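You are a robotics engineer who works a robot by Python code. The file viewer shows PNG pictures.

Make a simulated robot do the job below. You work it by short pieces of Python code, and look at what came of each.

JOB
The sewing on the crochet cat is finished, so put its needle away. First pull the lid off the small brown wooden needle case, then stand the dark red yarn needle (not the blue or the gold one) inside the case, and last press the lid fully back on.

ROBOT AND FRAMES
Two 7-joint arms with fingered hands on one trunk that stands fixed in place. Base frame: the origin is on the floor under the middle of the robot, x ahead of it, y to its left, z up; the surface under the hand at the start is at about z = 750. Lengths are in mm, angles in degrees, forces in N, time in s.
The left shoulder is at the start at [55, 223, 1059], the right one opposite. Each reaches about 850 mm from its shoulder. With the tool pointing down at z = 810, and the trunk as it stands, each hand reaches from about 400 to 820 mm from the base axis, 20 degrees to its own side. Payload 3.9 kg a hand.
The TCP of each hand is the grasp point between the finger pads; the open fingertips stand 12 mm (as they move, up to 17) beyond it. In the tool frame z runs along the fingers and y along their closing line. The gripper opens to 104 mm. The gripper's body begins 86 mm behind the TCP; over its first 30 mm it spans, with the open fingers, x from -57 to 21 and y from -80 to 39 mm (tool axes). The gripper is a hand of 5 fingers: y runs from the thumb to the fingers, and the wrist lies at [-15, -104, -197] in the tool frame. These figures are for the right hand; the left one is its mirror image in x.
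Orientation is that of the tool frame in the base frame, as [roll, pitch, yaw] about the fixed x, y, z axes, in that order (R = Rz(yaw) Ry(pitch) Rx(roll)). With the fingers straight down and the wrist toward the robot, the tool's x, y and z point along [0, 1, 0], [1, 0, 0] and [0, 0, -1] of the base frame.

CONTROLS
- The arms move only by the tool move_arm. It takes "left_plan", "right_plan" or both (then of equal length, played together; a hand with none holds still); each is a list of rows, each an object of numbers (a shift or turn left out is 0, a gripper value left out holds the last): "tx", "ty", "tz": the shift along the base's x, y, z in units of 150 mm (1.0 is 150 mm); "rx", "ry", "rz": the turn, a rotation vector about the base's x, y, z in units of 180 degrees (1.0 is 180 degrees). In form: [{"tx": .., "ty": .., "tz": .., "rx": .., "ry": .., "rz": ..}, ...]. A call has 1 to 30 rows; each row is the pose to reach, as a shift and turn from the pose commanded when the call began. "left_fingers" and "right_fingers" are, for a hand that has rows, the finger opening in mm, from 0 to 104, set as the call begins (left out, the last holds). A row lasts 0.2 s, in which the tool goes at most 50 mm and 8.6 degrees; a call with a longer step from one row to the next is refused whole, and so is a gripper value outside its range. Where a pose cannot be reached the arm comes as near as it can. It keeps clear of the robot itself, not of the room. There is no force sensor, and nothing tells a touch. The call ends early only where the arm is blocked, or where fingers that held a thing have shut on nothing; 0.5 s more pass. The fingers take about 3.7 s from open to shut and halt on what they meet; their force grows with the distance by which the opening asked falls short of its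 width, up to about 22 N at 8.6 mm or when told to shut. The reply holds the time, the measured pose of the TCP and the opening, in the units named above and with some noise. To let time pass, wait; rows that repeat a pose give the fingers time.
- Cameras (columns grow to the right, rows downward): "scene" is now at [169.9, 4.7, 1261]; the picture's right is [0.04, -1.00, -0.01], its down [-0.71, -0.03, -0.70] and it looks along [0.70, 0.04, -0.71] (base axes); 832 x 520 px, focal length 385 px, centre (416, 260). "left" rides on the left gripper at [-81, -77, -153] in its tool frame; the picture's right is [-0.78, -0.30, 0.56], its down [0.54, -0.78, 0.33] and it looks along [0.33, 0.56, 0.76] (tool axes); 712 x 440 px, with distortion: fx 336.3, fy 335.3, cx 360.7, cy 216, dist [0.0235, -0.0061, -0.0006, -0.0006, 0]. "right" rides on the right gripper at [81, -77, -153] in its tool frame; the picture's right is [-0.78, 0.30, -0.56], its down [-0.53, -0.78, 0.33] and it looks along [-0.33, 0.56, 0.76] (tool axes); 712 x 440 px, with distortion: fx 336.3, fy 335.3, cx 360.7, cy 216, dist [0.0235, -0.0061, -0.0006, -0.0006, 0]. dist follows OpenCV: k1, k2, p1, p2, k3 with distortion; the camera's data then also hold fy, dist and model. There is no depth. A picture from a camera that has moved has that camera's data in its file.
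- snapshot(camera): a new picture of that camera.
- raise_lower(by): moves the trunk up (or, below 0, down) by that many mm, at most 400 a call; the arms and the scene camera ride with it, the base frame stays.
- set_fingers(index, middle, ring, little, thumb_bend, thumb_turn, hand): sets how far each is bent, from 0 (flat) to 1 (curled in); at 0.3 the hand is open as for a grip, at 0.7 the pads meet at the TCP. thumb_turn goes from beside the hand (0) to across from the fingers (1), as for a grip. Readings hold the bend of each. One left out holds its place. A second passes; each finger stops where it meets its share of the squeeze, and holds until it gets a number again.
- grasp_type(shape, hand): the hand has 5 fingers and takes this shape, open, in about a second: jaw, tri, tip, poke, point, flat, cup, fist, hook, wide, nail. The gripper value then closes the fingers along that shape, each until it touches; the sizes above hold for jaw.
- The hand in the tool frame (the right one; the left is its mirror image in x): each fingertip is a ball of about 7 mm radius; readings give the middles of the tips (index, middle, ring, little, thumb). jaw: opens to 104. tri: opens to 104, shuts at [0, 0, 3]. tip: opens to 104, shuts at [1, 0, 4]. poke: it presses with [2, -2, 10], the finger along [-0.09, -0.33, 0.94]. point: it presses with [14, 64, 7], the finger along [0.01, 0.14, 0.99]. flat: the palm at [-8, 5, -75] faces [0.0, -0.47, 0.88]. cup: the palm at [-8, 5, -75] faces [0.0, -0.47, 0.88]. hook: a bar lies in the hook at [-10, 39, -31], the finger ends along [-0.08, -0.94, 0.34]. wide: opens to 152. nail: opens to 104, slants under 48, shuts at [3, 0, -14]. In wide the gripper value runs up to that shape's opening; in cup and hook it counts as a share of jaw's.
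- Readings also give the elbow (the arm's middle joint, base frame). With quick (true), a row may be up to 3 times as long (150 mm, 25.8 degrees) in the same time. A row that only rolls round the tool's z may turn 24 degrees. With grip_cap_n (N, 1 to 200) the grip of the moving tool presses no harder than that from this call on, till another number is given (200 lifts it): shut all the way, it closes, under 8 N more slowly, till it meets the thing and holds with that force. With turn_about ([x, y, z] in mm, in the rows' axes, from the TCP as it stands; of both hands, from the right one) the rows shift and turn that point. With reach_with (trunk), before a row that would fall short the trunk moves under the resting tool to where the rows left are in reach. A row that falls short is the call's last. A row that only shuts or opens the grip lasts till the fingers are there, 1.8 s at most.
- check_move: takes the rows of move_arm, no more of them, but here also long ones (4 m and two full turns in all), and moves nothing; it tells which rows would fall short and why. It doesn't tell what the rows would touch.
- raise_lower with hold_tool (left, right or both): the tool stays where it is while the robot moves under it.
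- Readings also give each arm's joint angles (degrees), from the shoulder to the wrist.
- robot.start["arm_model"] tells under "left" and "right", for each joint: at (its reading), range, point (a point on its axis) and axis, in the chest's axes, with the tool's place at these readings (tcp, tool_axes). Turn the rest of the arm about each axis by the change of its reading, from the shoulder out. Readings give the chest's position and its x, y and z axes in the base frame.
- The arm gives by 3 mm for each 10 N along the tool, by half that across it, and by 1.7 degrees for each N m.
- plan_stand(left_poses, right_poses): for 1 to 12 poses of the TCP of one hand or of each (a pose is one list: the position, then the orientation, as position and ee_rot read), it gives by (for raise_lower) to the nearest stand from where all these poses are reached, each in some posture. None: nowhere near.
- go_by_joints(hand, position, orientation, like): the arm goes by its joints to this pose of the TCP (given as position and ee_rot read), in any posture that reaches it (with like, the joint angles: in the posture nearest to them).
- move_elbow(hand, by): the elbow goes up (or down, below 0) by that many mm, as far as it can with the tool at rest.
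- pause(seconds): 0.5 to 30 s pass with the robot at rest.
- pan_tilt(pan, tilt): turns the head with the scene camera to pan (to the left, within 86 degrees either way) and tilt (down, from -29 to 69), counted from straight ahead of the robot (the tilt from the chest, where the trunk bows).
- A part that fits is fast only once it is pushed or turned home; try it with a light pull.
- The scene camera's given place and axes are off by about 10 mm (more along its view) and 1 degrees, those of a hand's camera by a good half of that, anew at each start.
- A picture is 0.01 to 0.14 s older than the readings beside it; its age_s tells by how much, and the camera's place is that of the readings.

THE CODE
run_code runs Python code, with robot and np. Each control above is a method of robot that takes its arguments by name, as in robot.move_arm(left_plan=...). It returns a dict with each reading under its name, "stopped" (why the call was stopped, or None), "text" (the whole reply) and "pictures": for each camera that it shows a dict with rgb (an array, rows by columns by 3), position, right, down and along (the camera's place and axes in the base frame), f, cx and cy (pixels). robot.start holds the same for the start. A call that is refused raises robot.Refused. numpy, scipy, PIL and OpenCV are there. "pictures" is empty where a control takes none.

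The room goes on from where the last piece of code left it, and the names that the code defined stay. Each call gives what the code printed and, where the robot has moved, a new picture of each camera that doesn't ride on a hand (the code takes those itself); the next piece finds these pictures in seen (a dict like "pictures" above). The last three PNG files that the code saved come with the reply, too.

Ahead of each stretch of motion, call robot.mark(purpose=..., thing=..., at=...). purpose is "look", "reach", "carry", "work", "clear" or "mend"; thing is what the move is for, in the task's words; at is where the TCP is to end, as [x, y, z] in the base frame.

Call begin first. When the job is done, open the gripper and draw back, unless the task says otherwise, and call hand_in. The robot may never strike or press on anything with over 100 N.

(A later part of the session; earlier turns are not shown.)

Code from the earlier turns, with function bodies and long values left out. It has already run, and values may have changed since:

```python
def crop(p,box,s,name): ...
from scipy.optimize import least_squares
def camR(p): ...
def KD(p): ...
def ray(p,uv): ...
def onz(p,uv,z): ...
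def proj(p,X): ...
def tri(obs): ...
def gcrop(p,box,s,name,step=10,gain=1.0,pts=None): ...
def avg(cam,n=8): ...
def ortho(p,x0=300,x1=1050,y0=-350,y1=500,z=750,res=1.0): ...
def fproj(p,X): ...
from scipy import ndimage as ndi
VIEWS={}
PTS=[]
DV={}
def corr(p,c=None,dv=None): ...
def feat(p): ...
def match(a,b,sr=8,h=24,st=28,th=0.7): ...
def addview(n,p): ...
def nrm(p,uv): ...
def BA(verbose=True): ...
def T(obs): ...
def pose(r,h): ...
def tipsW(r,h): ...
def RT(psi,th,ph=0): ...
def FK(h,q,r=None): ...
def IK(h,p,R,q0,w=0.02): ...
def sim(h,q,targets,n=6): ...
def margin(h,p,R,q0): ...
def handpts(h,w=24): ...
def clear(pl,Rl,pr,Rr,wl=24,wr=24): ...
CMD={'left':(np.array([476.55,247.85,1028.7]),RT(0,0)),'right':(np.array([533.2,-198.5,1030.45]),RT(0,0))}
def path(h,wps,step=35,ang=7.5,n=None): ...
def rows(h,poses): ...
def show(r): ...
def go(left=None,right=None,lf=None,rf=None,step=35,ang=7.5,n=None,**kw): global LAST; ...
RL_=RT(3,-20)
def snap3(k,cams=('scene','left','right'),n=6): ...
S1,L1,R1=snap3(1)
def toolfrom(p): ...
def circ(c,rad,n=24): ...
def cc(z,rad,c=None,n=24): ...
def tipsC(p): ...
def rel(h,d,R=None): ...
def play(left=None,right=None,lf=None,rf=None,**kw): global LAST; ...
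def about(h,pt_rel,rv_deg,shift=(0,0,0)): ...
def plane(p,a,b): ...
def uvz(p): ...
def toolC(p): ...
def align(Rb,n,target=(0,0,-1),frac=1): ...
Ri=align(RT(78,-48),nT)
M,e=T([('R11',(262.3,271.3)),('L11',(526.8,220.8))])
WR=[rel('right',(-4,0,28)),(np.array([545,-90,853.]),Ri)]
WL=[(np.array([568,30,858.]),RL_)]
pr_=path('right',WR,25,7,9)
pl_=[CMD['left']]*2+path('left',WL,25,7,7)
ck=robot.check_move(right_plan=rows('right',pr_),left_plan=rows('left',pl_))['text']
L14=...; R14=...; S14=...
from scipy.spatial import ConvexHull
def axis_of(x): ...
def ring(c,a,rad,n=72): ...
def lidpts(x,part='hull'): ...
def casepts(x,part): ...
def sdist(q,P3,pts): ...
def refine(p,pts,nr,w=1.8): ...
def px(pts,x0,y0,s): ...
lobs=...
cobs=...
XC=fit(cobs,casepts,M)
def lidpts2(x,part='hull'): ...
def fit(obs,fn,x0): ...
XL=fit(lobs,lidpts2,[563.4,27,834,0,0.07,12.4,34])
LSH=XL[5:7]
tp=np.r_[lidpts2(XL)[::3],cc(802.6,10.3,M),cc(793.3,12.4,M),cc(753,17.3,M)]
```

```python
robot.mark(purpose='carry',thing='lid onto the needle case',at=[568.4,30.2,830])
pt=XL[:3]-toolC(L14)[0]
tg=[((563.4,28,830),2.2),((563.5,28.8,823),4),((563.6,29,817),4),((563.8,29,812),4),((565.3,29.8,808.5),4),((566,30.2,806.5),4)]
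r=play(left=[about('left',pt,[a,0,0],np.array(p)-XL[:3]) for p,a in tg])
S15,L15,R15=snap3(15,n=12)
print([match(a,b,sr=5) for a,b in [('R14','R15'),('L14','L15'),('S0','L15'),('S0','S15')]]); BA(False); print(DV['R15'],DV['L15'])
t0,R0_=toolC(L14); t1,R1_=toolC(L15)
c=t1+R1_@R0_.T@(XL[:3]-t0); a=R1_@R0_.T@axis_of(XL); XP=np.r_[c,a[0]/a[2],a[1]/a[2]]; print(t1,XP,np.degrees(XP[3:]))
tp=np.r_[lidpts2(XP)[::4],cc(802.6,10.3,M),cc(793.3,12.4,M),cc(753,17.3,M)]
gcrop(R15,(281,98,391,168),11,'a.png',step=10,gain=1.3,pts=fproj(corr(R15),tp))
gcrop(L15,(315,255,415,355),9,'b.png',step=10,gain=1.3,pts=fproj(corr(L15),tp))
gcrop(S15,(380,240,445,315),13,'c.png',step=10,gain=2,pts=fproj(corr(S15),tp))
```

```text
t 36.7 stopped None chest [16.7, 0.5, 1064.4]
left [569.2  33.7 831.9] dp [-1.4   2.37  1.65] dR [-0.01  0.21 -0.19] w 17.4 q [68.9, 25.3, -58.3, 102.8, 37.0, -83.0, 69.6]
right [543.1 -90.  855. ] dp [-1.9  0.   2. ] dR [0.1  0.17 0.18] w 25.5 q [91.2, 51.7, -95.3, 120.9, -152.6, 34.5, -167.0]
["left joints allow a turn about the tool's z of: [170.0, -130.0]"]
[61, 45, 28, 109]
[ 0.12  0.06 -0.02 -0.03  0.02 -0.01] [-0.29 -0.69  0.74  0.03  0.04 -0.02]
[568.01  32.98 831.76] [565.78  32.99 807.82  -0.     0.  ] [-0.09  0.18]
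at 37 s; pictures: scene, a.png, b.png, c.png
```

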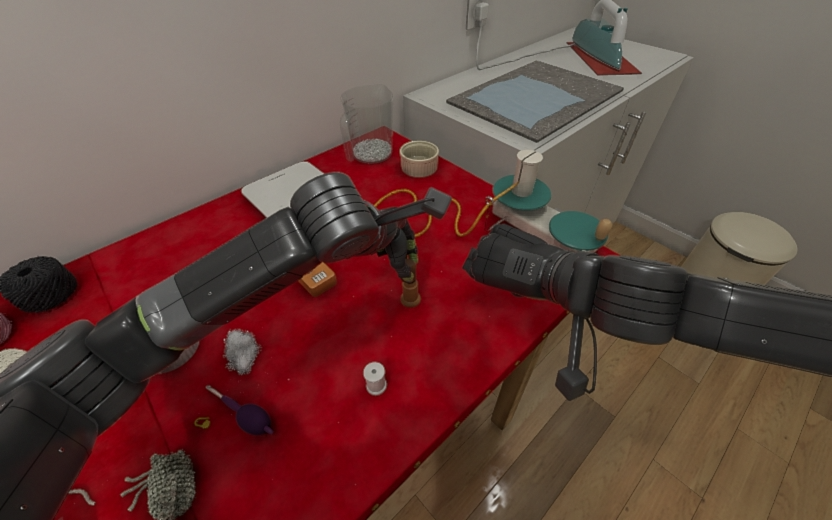

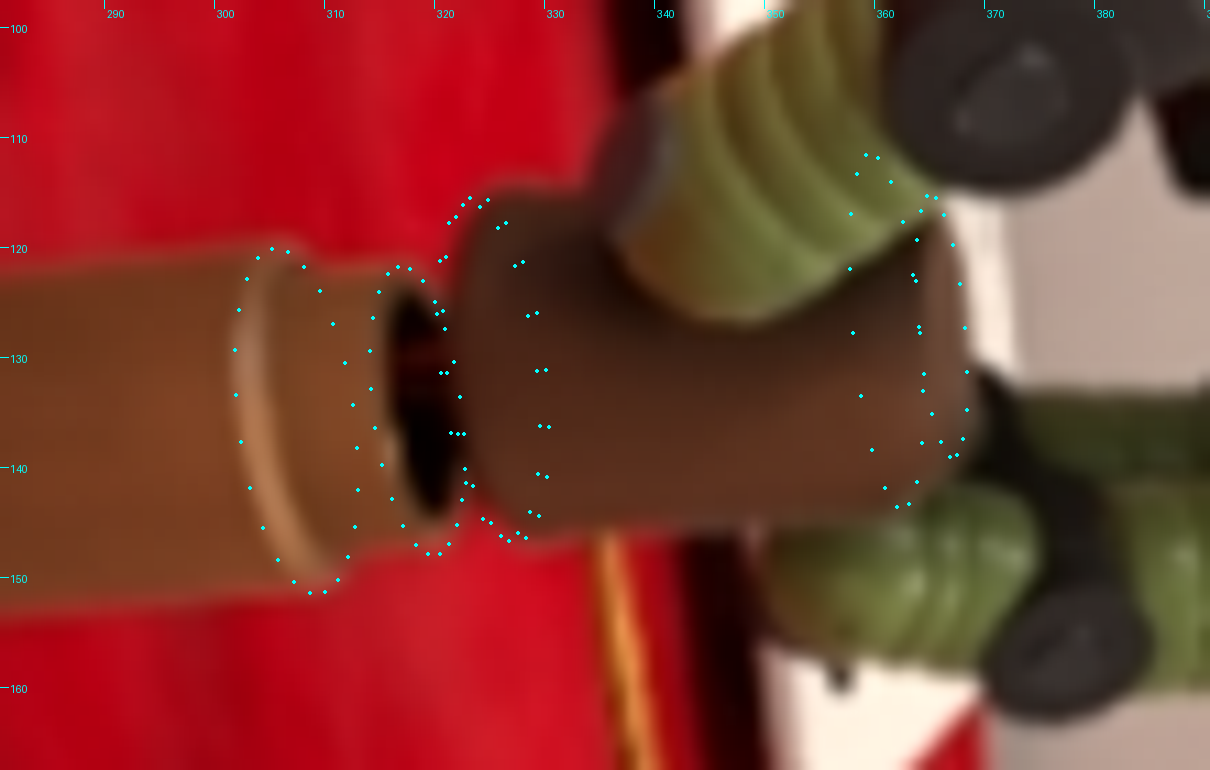

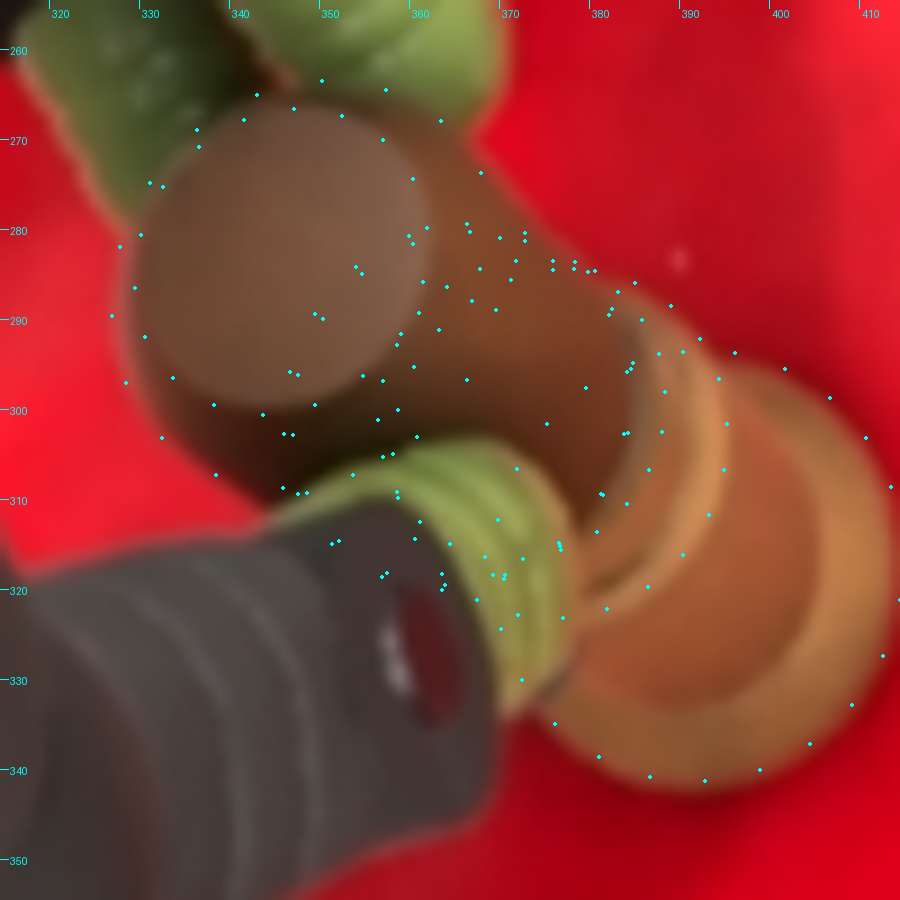

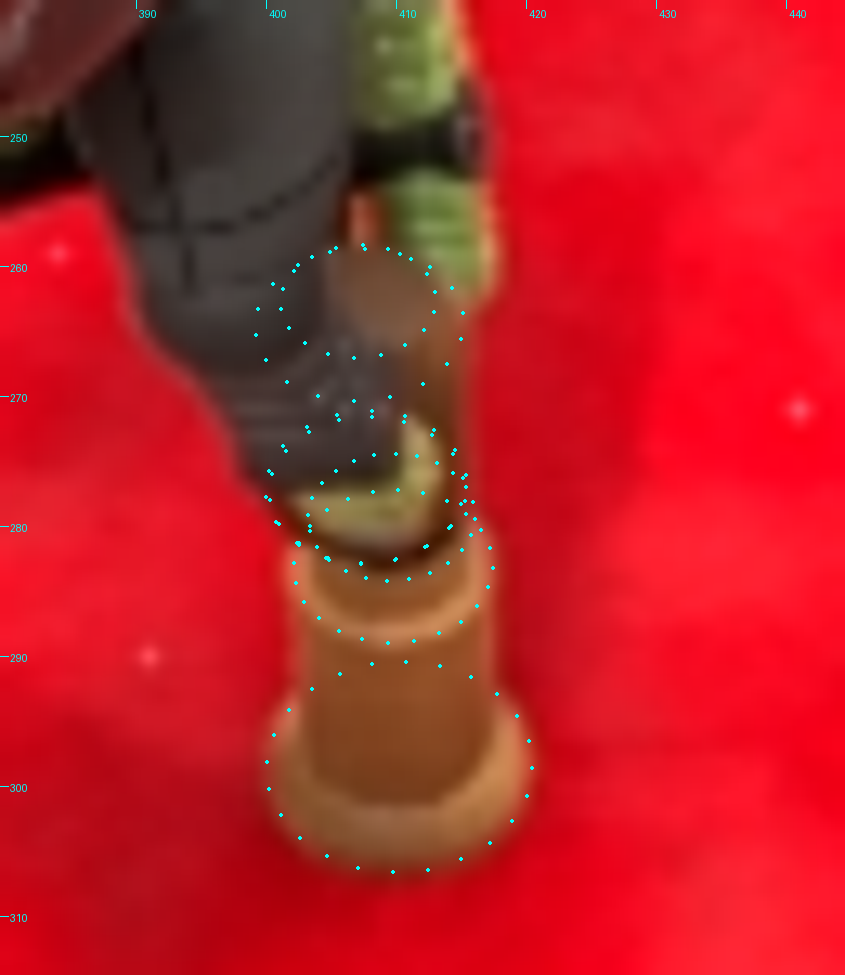

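```python
r=play(left=[rel('left',(0.2,-1.6,-1.2)),rel('left',(0.3,-2.3,-2.6))])
def lidcheck(k,prev):
    S,L,R=snap3(k,n=12)
    [match(a,b,sr=5) for a,b in [('R14','R%d'%k),('L%d'%prev,'L%d'%k),('S0','L%d'%k),('S0','S%d'%k)]]; BA(False)
    t0,R0_=toolC(L14); t1,R1_=toolC(L)
    c=t1+R1_@R0_.T@(XL[:3]-t0); a=R1_@R0_.T@axis_of(XL); XP=np.r_[c,a[0]/a[2],a[1]/a[2]]; print('tcp',t1,'lid',XP[:3],np.degrees(XP[3:]),'case',M)
    tp=np.r_[lidpts2(XP)[72::4],cc(793.3,12.4,M),cc(753,17.3,M)]
    gcrop(R,(241,98,391,168),9,'a.png',step=10,gain=1.5,pts=fproj(corr(R),tp))
    gcrop(L,(315,255,425,355),9,'b.png',step=10,gain=1.3,pts=fproj(corr(L),tp))
    gcrop(S,(380,240,445,315),13,'c.png',step=10,gain=2,pts=fproj(corr(S),tp))
    return S,L,R,XP
S16,L16,R16,XP=lidcheck(16,15)
```

```text
t 37.6 stopped None chest [16.7, 0.5, 1064.4]
left [567.8  30.  828.7] dp [-3.1   0.97  1.05] dR [-0.    0.11 -0.17] w 17.4 q [68.7, 24.9, -58.6, 102.6, 36.6, -82.9, 69.8]
right [543.1 -90.1 855. ] dp [-1.9 -0.1  2. ] dR [0.1  0.17 0.18] w 25.5 q [91.2, 51.7, -95.3, 120.9, -152.6, 34.5, -167.0]
["left joints allow a turn about the tool's z of: [170.0, -130.0]"]
tcp [567.97  30.18 828.57] lid [565.7   30.19 804.71] [-0.14  0.16] case [565.95  30.03 802.62]
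at 38 s; pictures: scene, a.png, b.png, c.png
```

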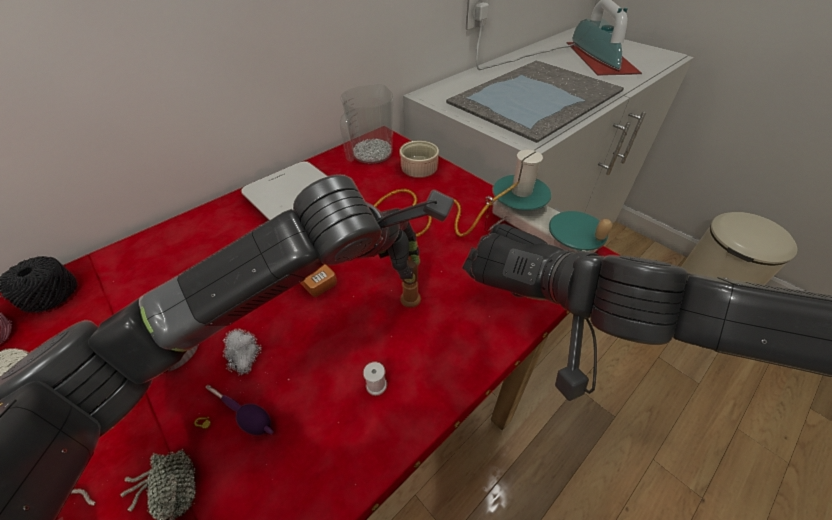

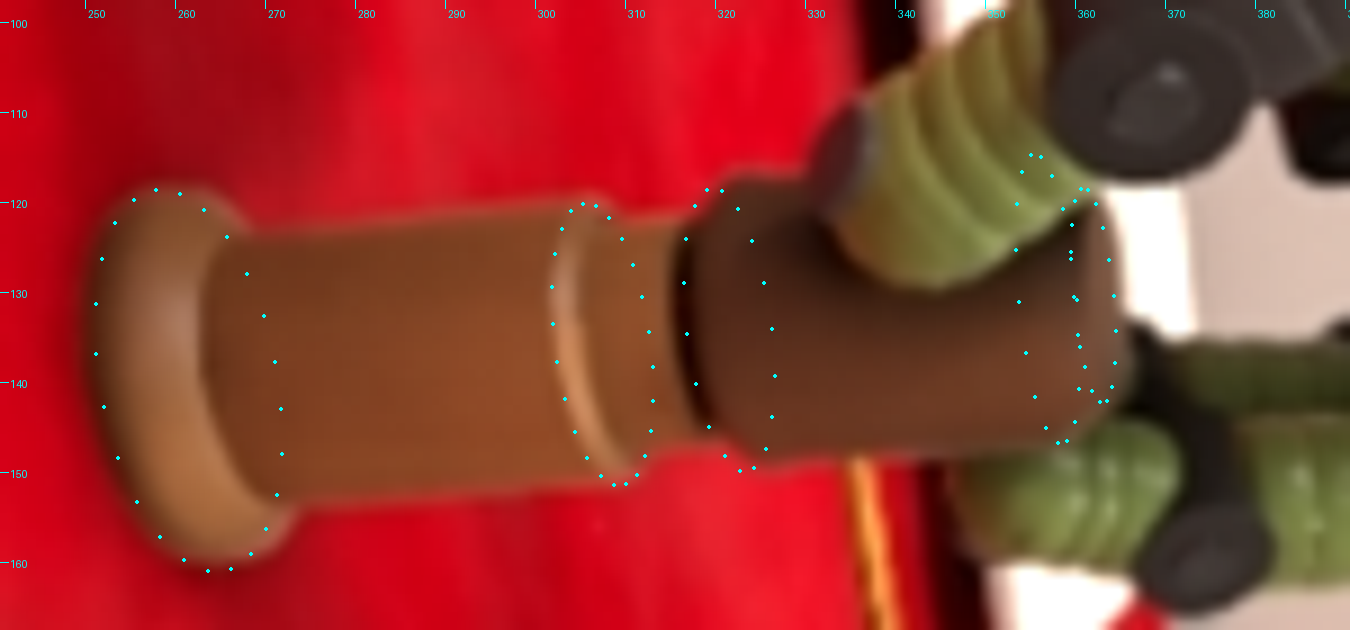

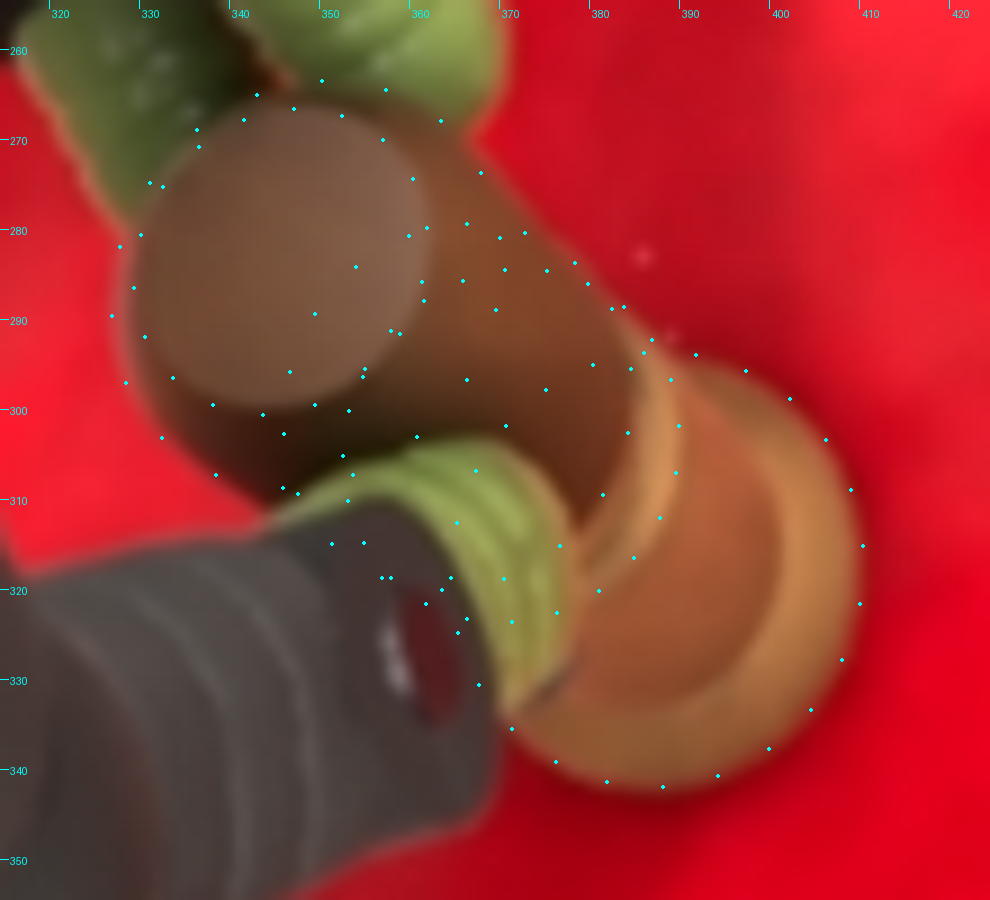

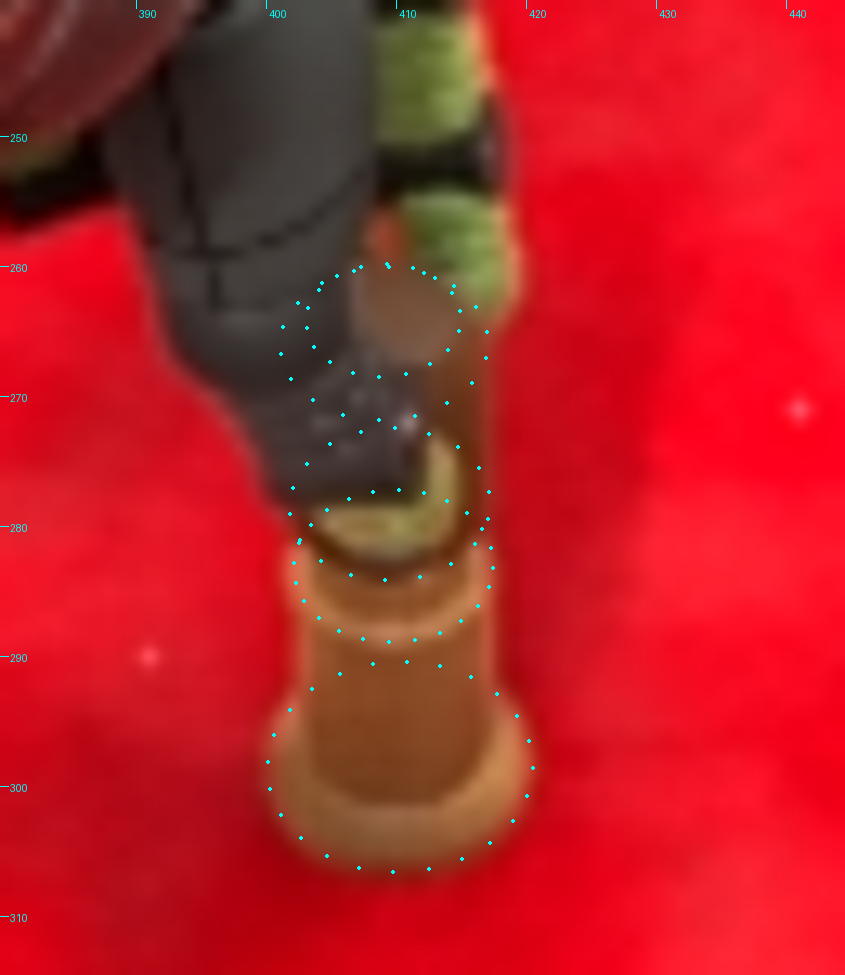

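```python
robot.mark(purpose='work',thing='press the lid onto the needle case',at=[568.2,30,816])
r=play(left=[rel('left',(0.3,-0.4,-z)) for z in (1.5,3.5,5.5,8)])
S17,L17,R17,XP=lidcheck(17,16); print(r['left_fingertips'])
```

```text
t 38.7 stopped None chest [16.7, 0.5, 1064.4]
left [569.3  29.8 820.5] dp [-1.9   1.17  0.85] dR [-0.    0.11 -0.17] w 16.7 q [67.8, 25.0, -58.9, 102.2, 35.8, -81.9, 69.7]
right [543.1 -90.1 855. ] dp [-1.9 -0.1  2. ] dR [0.1  0.17 0.18] w 25.5 q [91.2, 51.7, -95.3, 120.9, -152.6, 34.5, -167.0]
["left joints allow a turn about the tool's z of: [170.0, -130.0]"]
tcp [568.98  30.5  820.34] lid [566.6   30.4  796.52] [-0.06  0.17] case [565.95  30.03 802.62]
[[-9.7, 13.0, 3.9], [8.1, 13.0, 2.2], [25.5, -3.9, -66.0], [37.0, -7.1, -71.0], [0.0, -18.9, 2.8]]
at 39 s; pictures: scene, a.png, b.png, c.png
```

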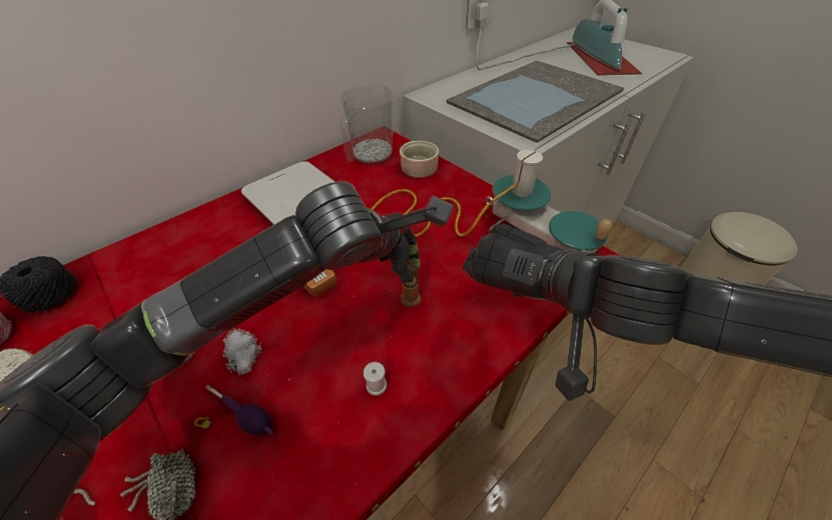

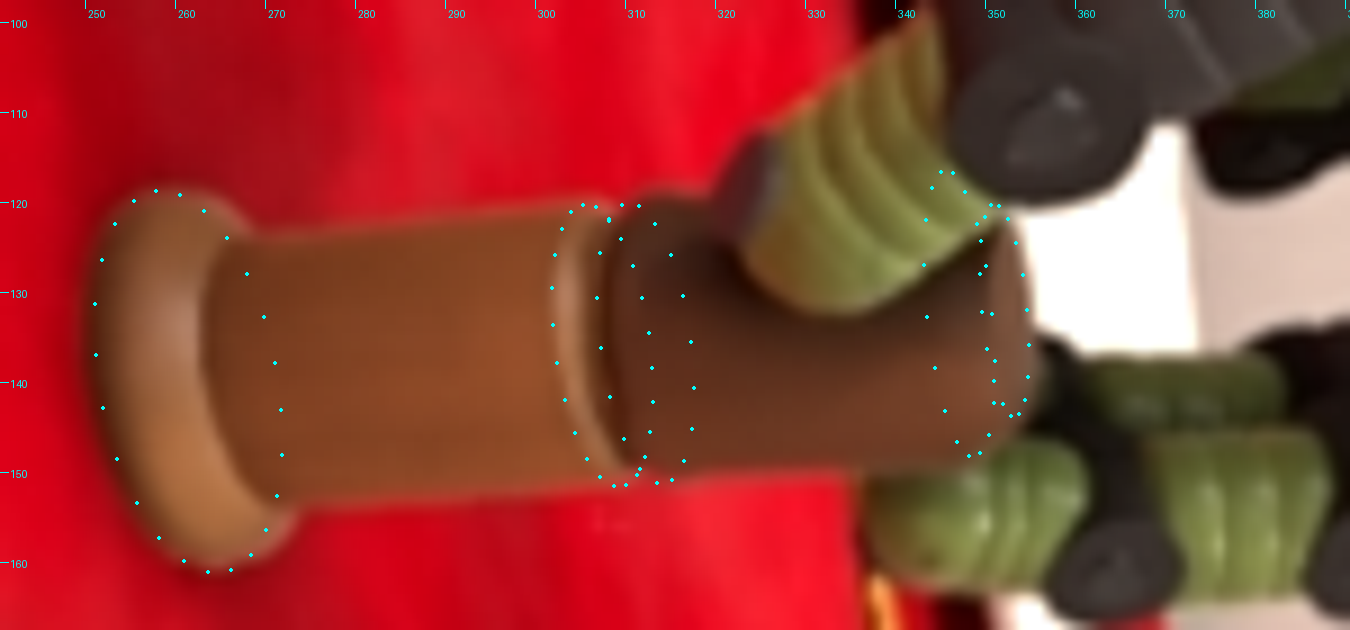

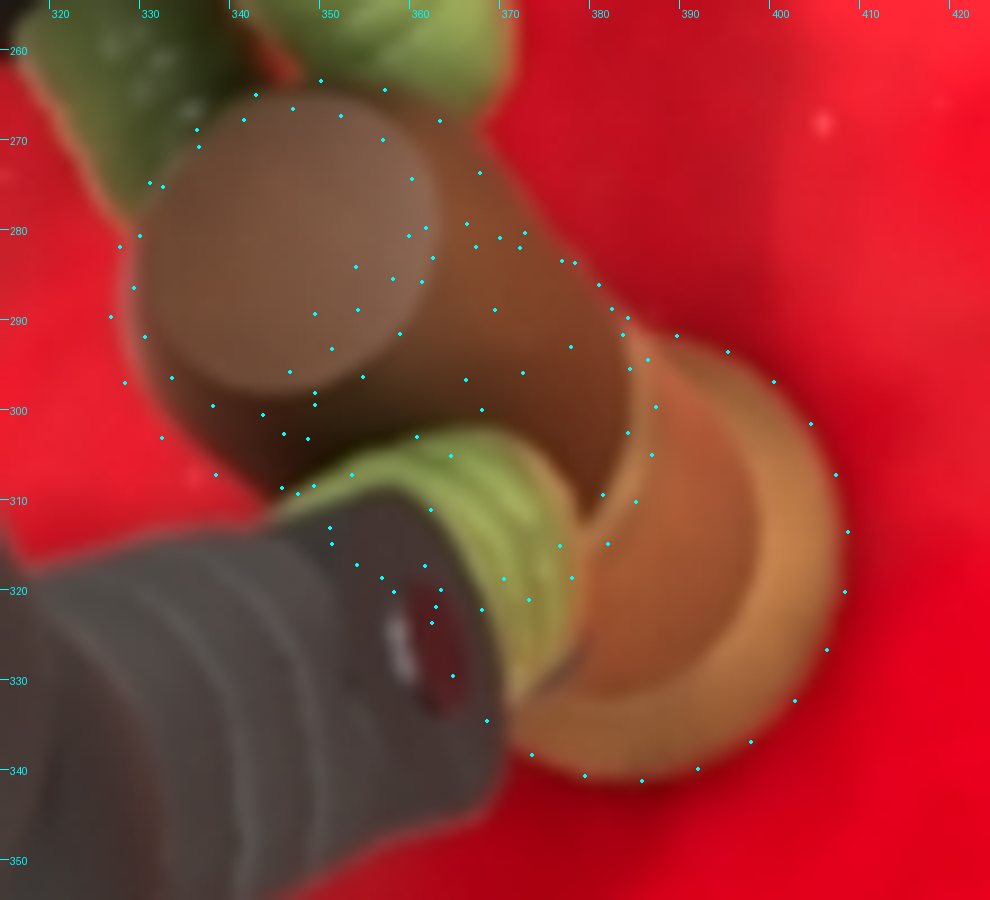

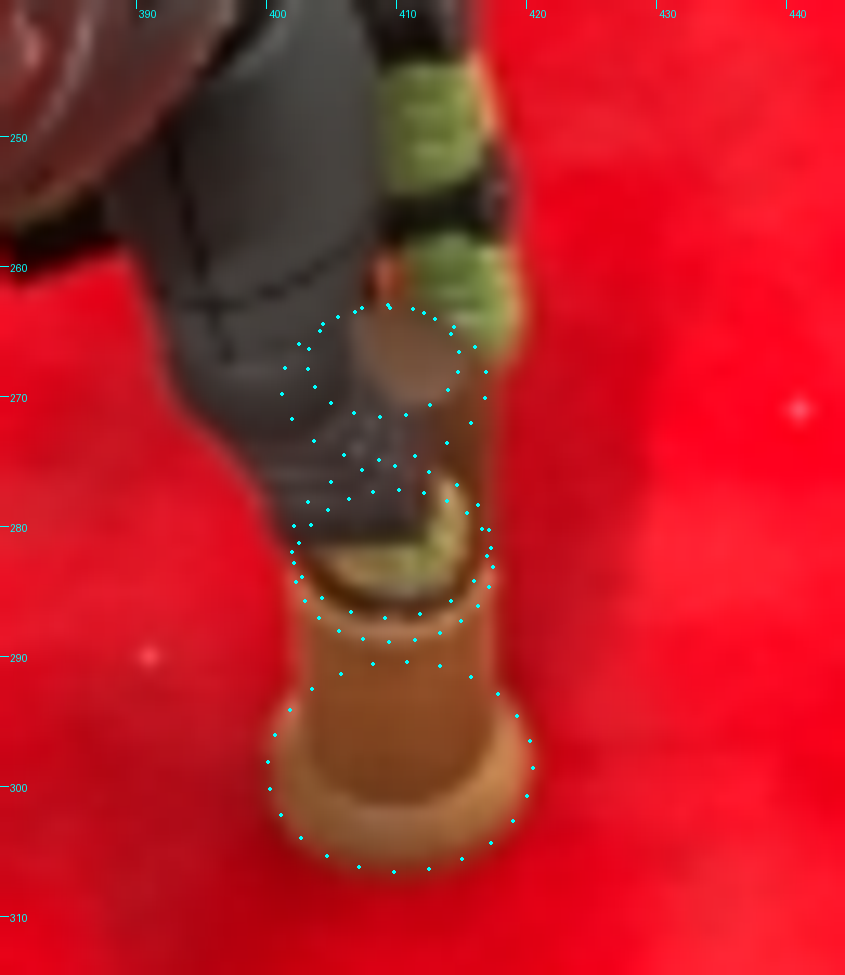

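```python
r=play(left=[rel('left',(-0.3,0,-z)) for z in (2.5,5,7.5,10)])
S18,L18,R18,XP=lidcheck(18,17); print(r['left_fingertips'])
gcrop(R18,(241,98,391,168),9,'a.png',step=10,gain=1.7)
```

```text
t 40.1 stopped None chest [16.2, -0.8, 1064.7]
left [569.4  30.8 816.9] dp [-1.5   2.17  7.25] dR [-0.18 -0.28 -0.05] w 16.2 q [67.2, 25.1, -59.0, 101.9, 35.1, -81.0, 69.7]
right [542.8 -90.  854.9] dp [-2.2  0.   1.9] dR [0.12 0.04 0.25] w 25.5 q [91.2, 51.6, -95.4, 120.6, -152.5, 34.3, -167.1]
["left joints allow a turn about the tool's z of: [170.0, -130.0]"]
tcp [569.64  30.64 816.37] lid [567.45  30.51 792.52] [-0.5   0.27] case [565.95  30.03 802.62]
[[-8.4, 12.4, 4.4], [7.0, 13.2, 3.6], [25.5, -3.9, -66.0], [37.0, -7.1, -71.0], [-1.9, -19.2, 2.9]]
at 40 s; pictures: scene, b.png, c.png, a.png
```

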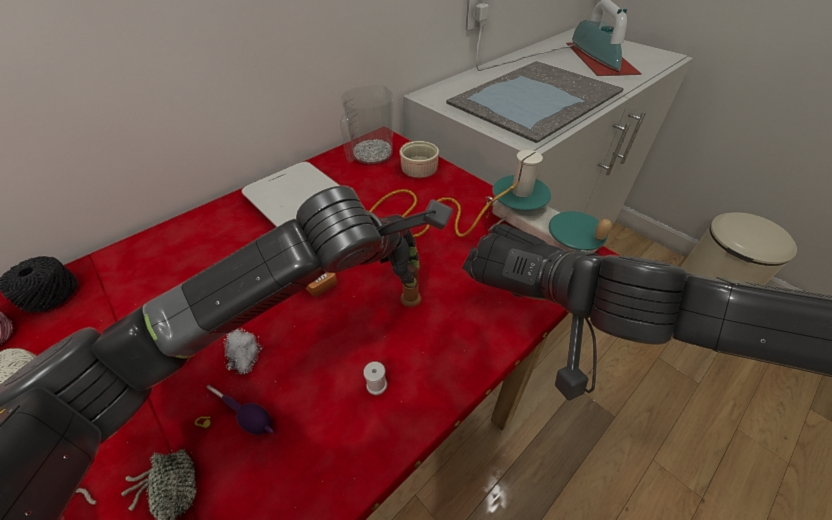

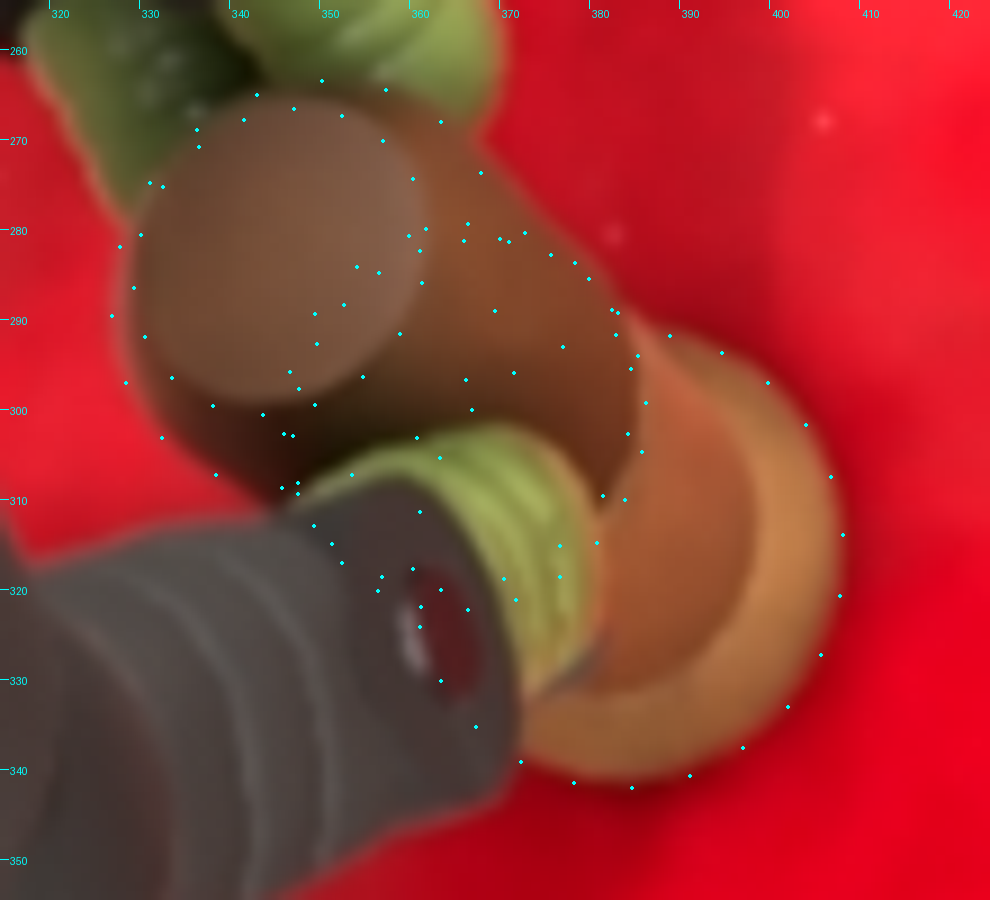

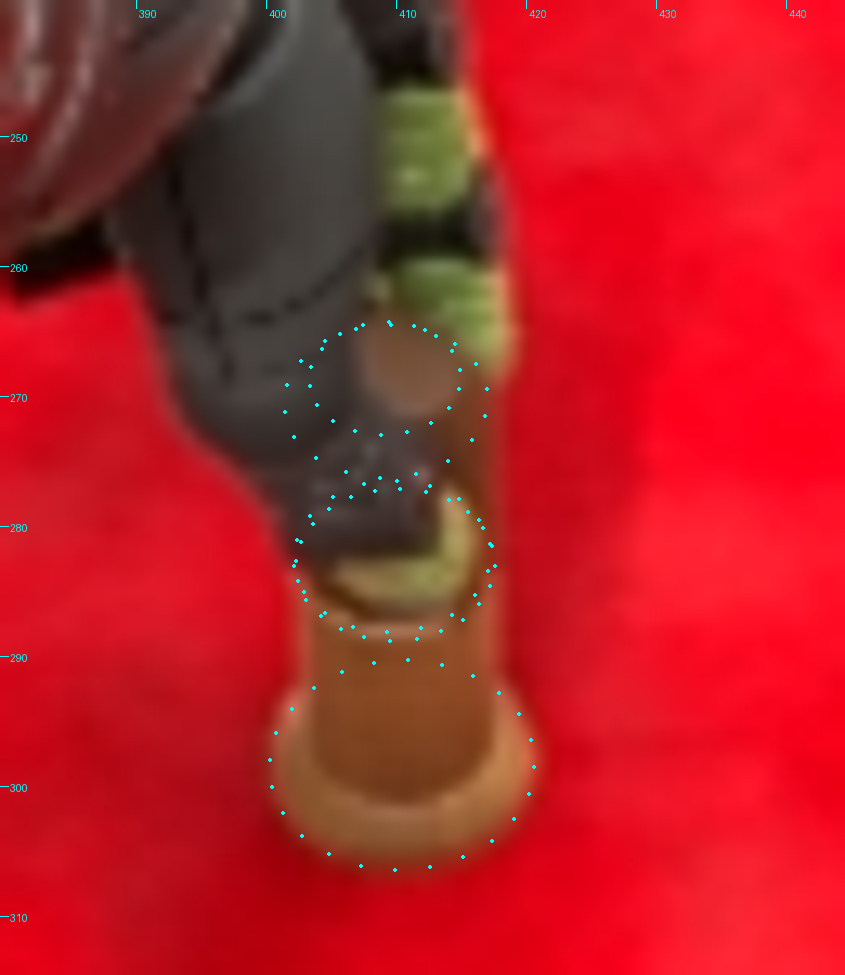

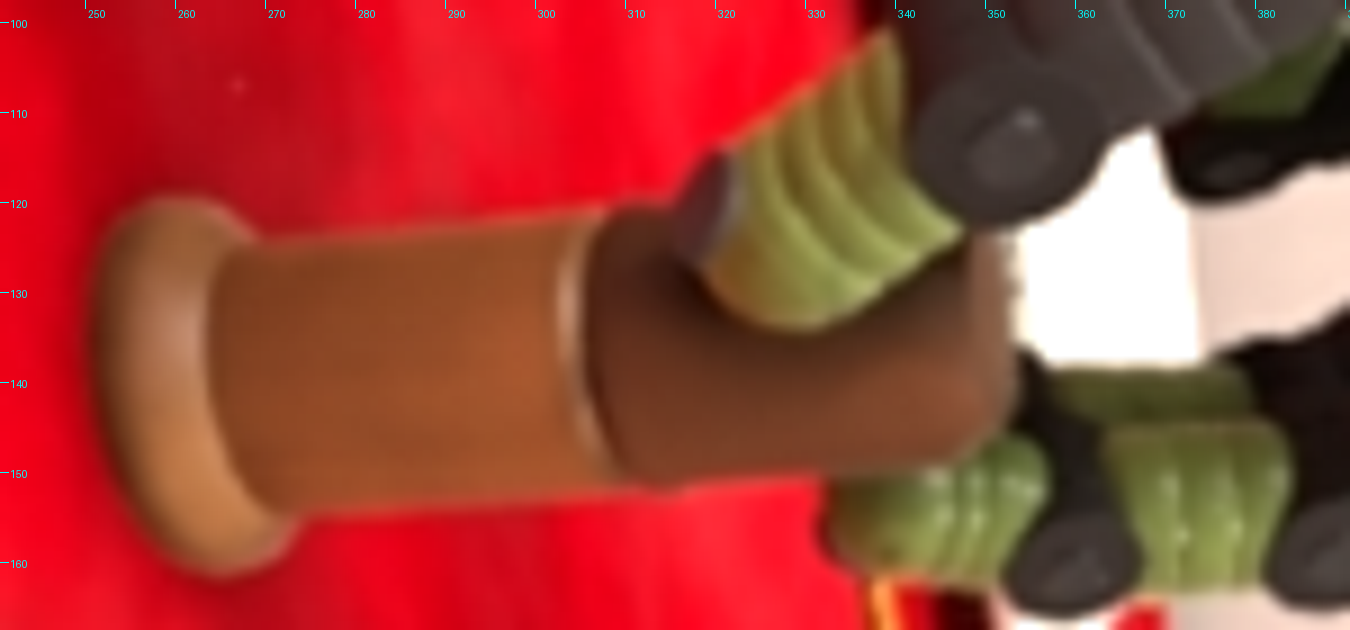

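```python
print(T([('R18',(350.6,134)),('L18',(345.6,282.2))]),T(PTS[0][0]))
def profile(p,c,rad=12.3,zs=np.arange(750,835,.25)):
    q=corr(p); d=q['position'][:2]-np.array(c[:2]); d/=np.linalg.norm(d); out=[]
    for an in np.radians([5,10,15,20,25]):
        dd=np.array([d[0]*np.cos(an)-d[1]*np.sin(an),d[0]*np.sin(an)+d[1]*np.cos(an)])
        uv=fproj(q,np.c_[np.tile(np.array(c[:2])+rad*dd,(len(zs),1)),zs])
        out.append(ndi.map_coordinates(p['rgb']@[.3,.59,.11],[uv[:,1],uv[:,0]],order=3))
    return zs,np.mean(out,0)
for n_,c in [('R1',(566,28.7)),('R2',(566,28.7)),('R17',(566,30.2)),('R18',(566.6,30))]:
    z,l=profile(VIEWS[n_],c); m=(z>=790)&(z<=800); print(n_,l[m][::2].round(0))
print(z[m][::2])
c=np.array([566.6,30,0])
ims=[gcrop(R18,(291,108,361,158),14,None,step=10,gain=1.7,pts=fproj(corr(R18),np.r_[cc(828.2,9.1,c),cc(793.3,12.3,c)])),
gcrop(R1,(250,245,320,310),14,None,step=10,gain=1.7,pts=fproj(corr(R1),np.r_[cc(828.2,9.1),cc(793.3,12.3)]))]
ims[0].save('a.png');ims[1].save('b.png')
```

```text
(array([566.79,  29.56, 828.72]), [np.float64(0.3), np.float64(0.3)]) (array([565.21,  28.56, 828.86]), [np.float64(0.1), np.float64(0.3), np.float64(0.5), np.float64(0.1), np.float64(0.2), np.float64(0.2), np.float64(0.2)])
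R1 [59. 58. 57. 56. 56. 57. 58. 59. 60. 58. 54. 49. 43. 40. 39. 41. 43. 44. 44. 44. 44.]
R2 [47. 47. 47. 46. 46. 46. 47. 49. 49. 48. 44. 37. 32. 31. 33. 35. 37. 37. 37. 37. 37.]
R17 [63. 63. 63. 63. 62. 61. 65. 73. 81. 82. 76. 64. 50. 43. 38. 32. 28. 30. 35. 38. 39.]
R18 [62. 61. 61. 60. 58. 57. 58. 60. 63. 62. 53. 38. 29. 29. 34. 38. 39. 40. 41. 41. 41.]
[790.  790.5 791.  791.5 792.  792.5 793.  793.5 794.  794.5 795.  795.5 796.  796.5 797.  797.5 798.  798.5 799.  799.5 800. ]
at 40 s; pictures: a.png, b.png
```

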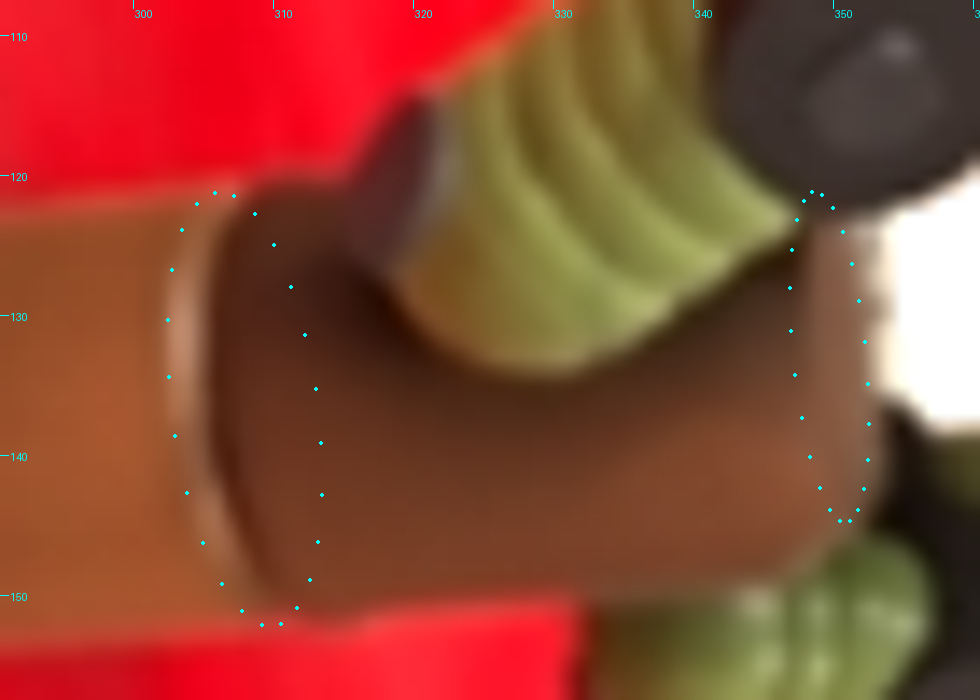

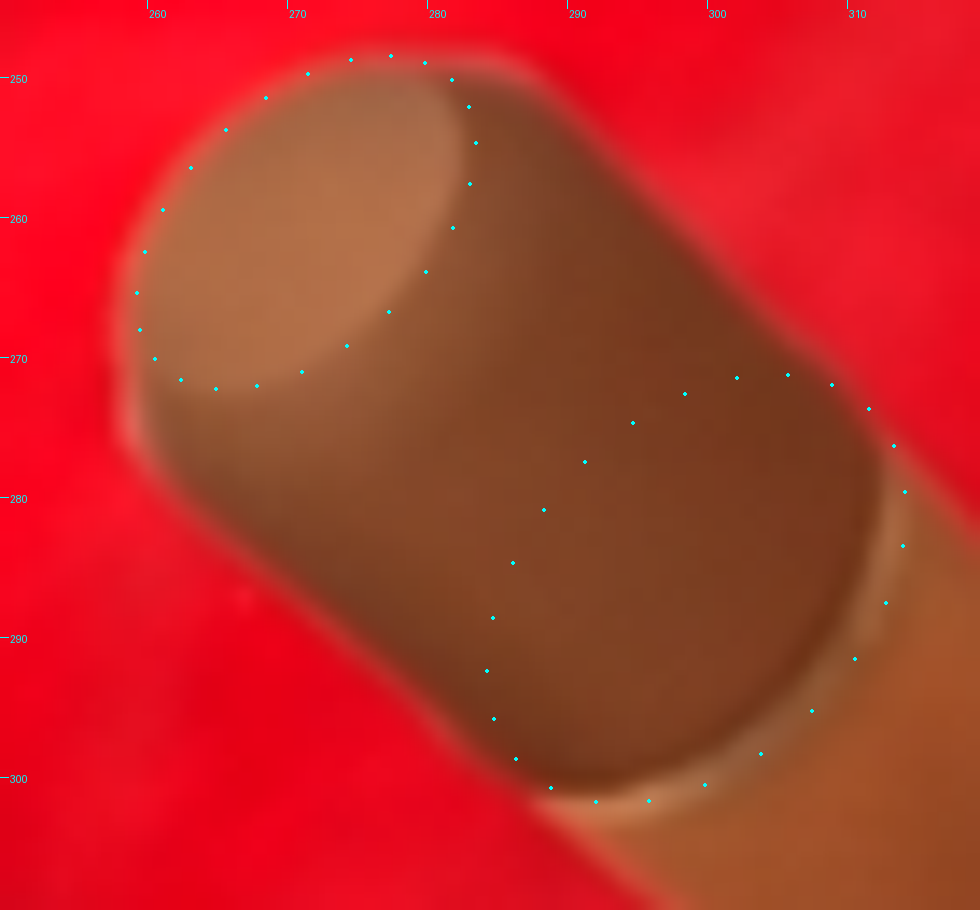

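```python
robot.mark(purpose='work',thing='check the lid with a light pull',at=[569,30.5,822])
r=play(left=[rel('left',(0,0,z)) for z in (4,8,12)])
S19,L19,R19,XP=lidcheck(19,18)
gcrop(R19,(241,98,391,168),9,'a.png',step=10,gain=1.7,pts=fproj(corr(R19),cc(753,17.3,M)))
```

```text
t 41.2 stopped None chest [17.8, -0.4, 1063.9]
left [568.6  28.8 822.6] dp [-2.3   0.17  0.95] dR [-0.1   0.11 -0.17] w 17.3 q [67.8, 24.8, -58.6, 102.2, 35.8, -82.2, 69.6]
right [543.6 -90.6 855.2] dp [-1.4 -0.6  2.2] dR [-0.08  0.13  0.05] w 25.5 q [91.3, 51.7, -95.3, 120.8, -152.5, 34.4, -167.1]
["left joints allow a turn about the tool's z of: [170.0, -130.0]"]
tcp [568.91  29.65 822.17] lid [566.65  29.6  798.34] [-0.1   0.16] case [565.95  30.03 802.62]
at 41 s; pictures: scene, b.png, c.png, a.png
```

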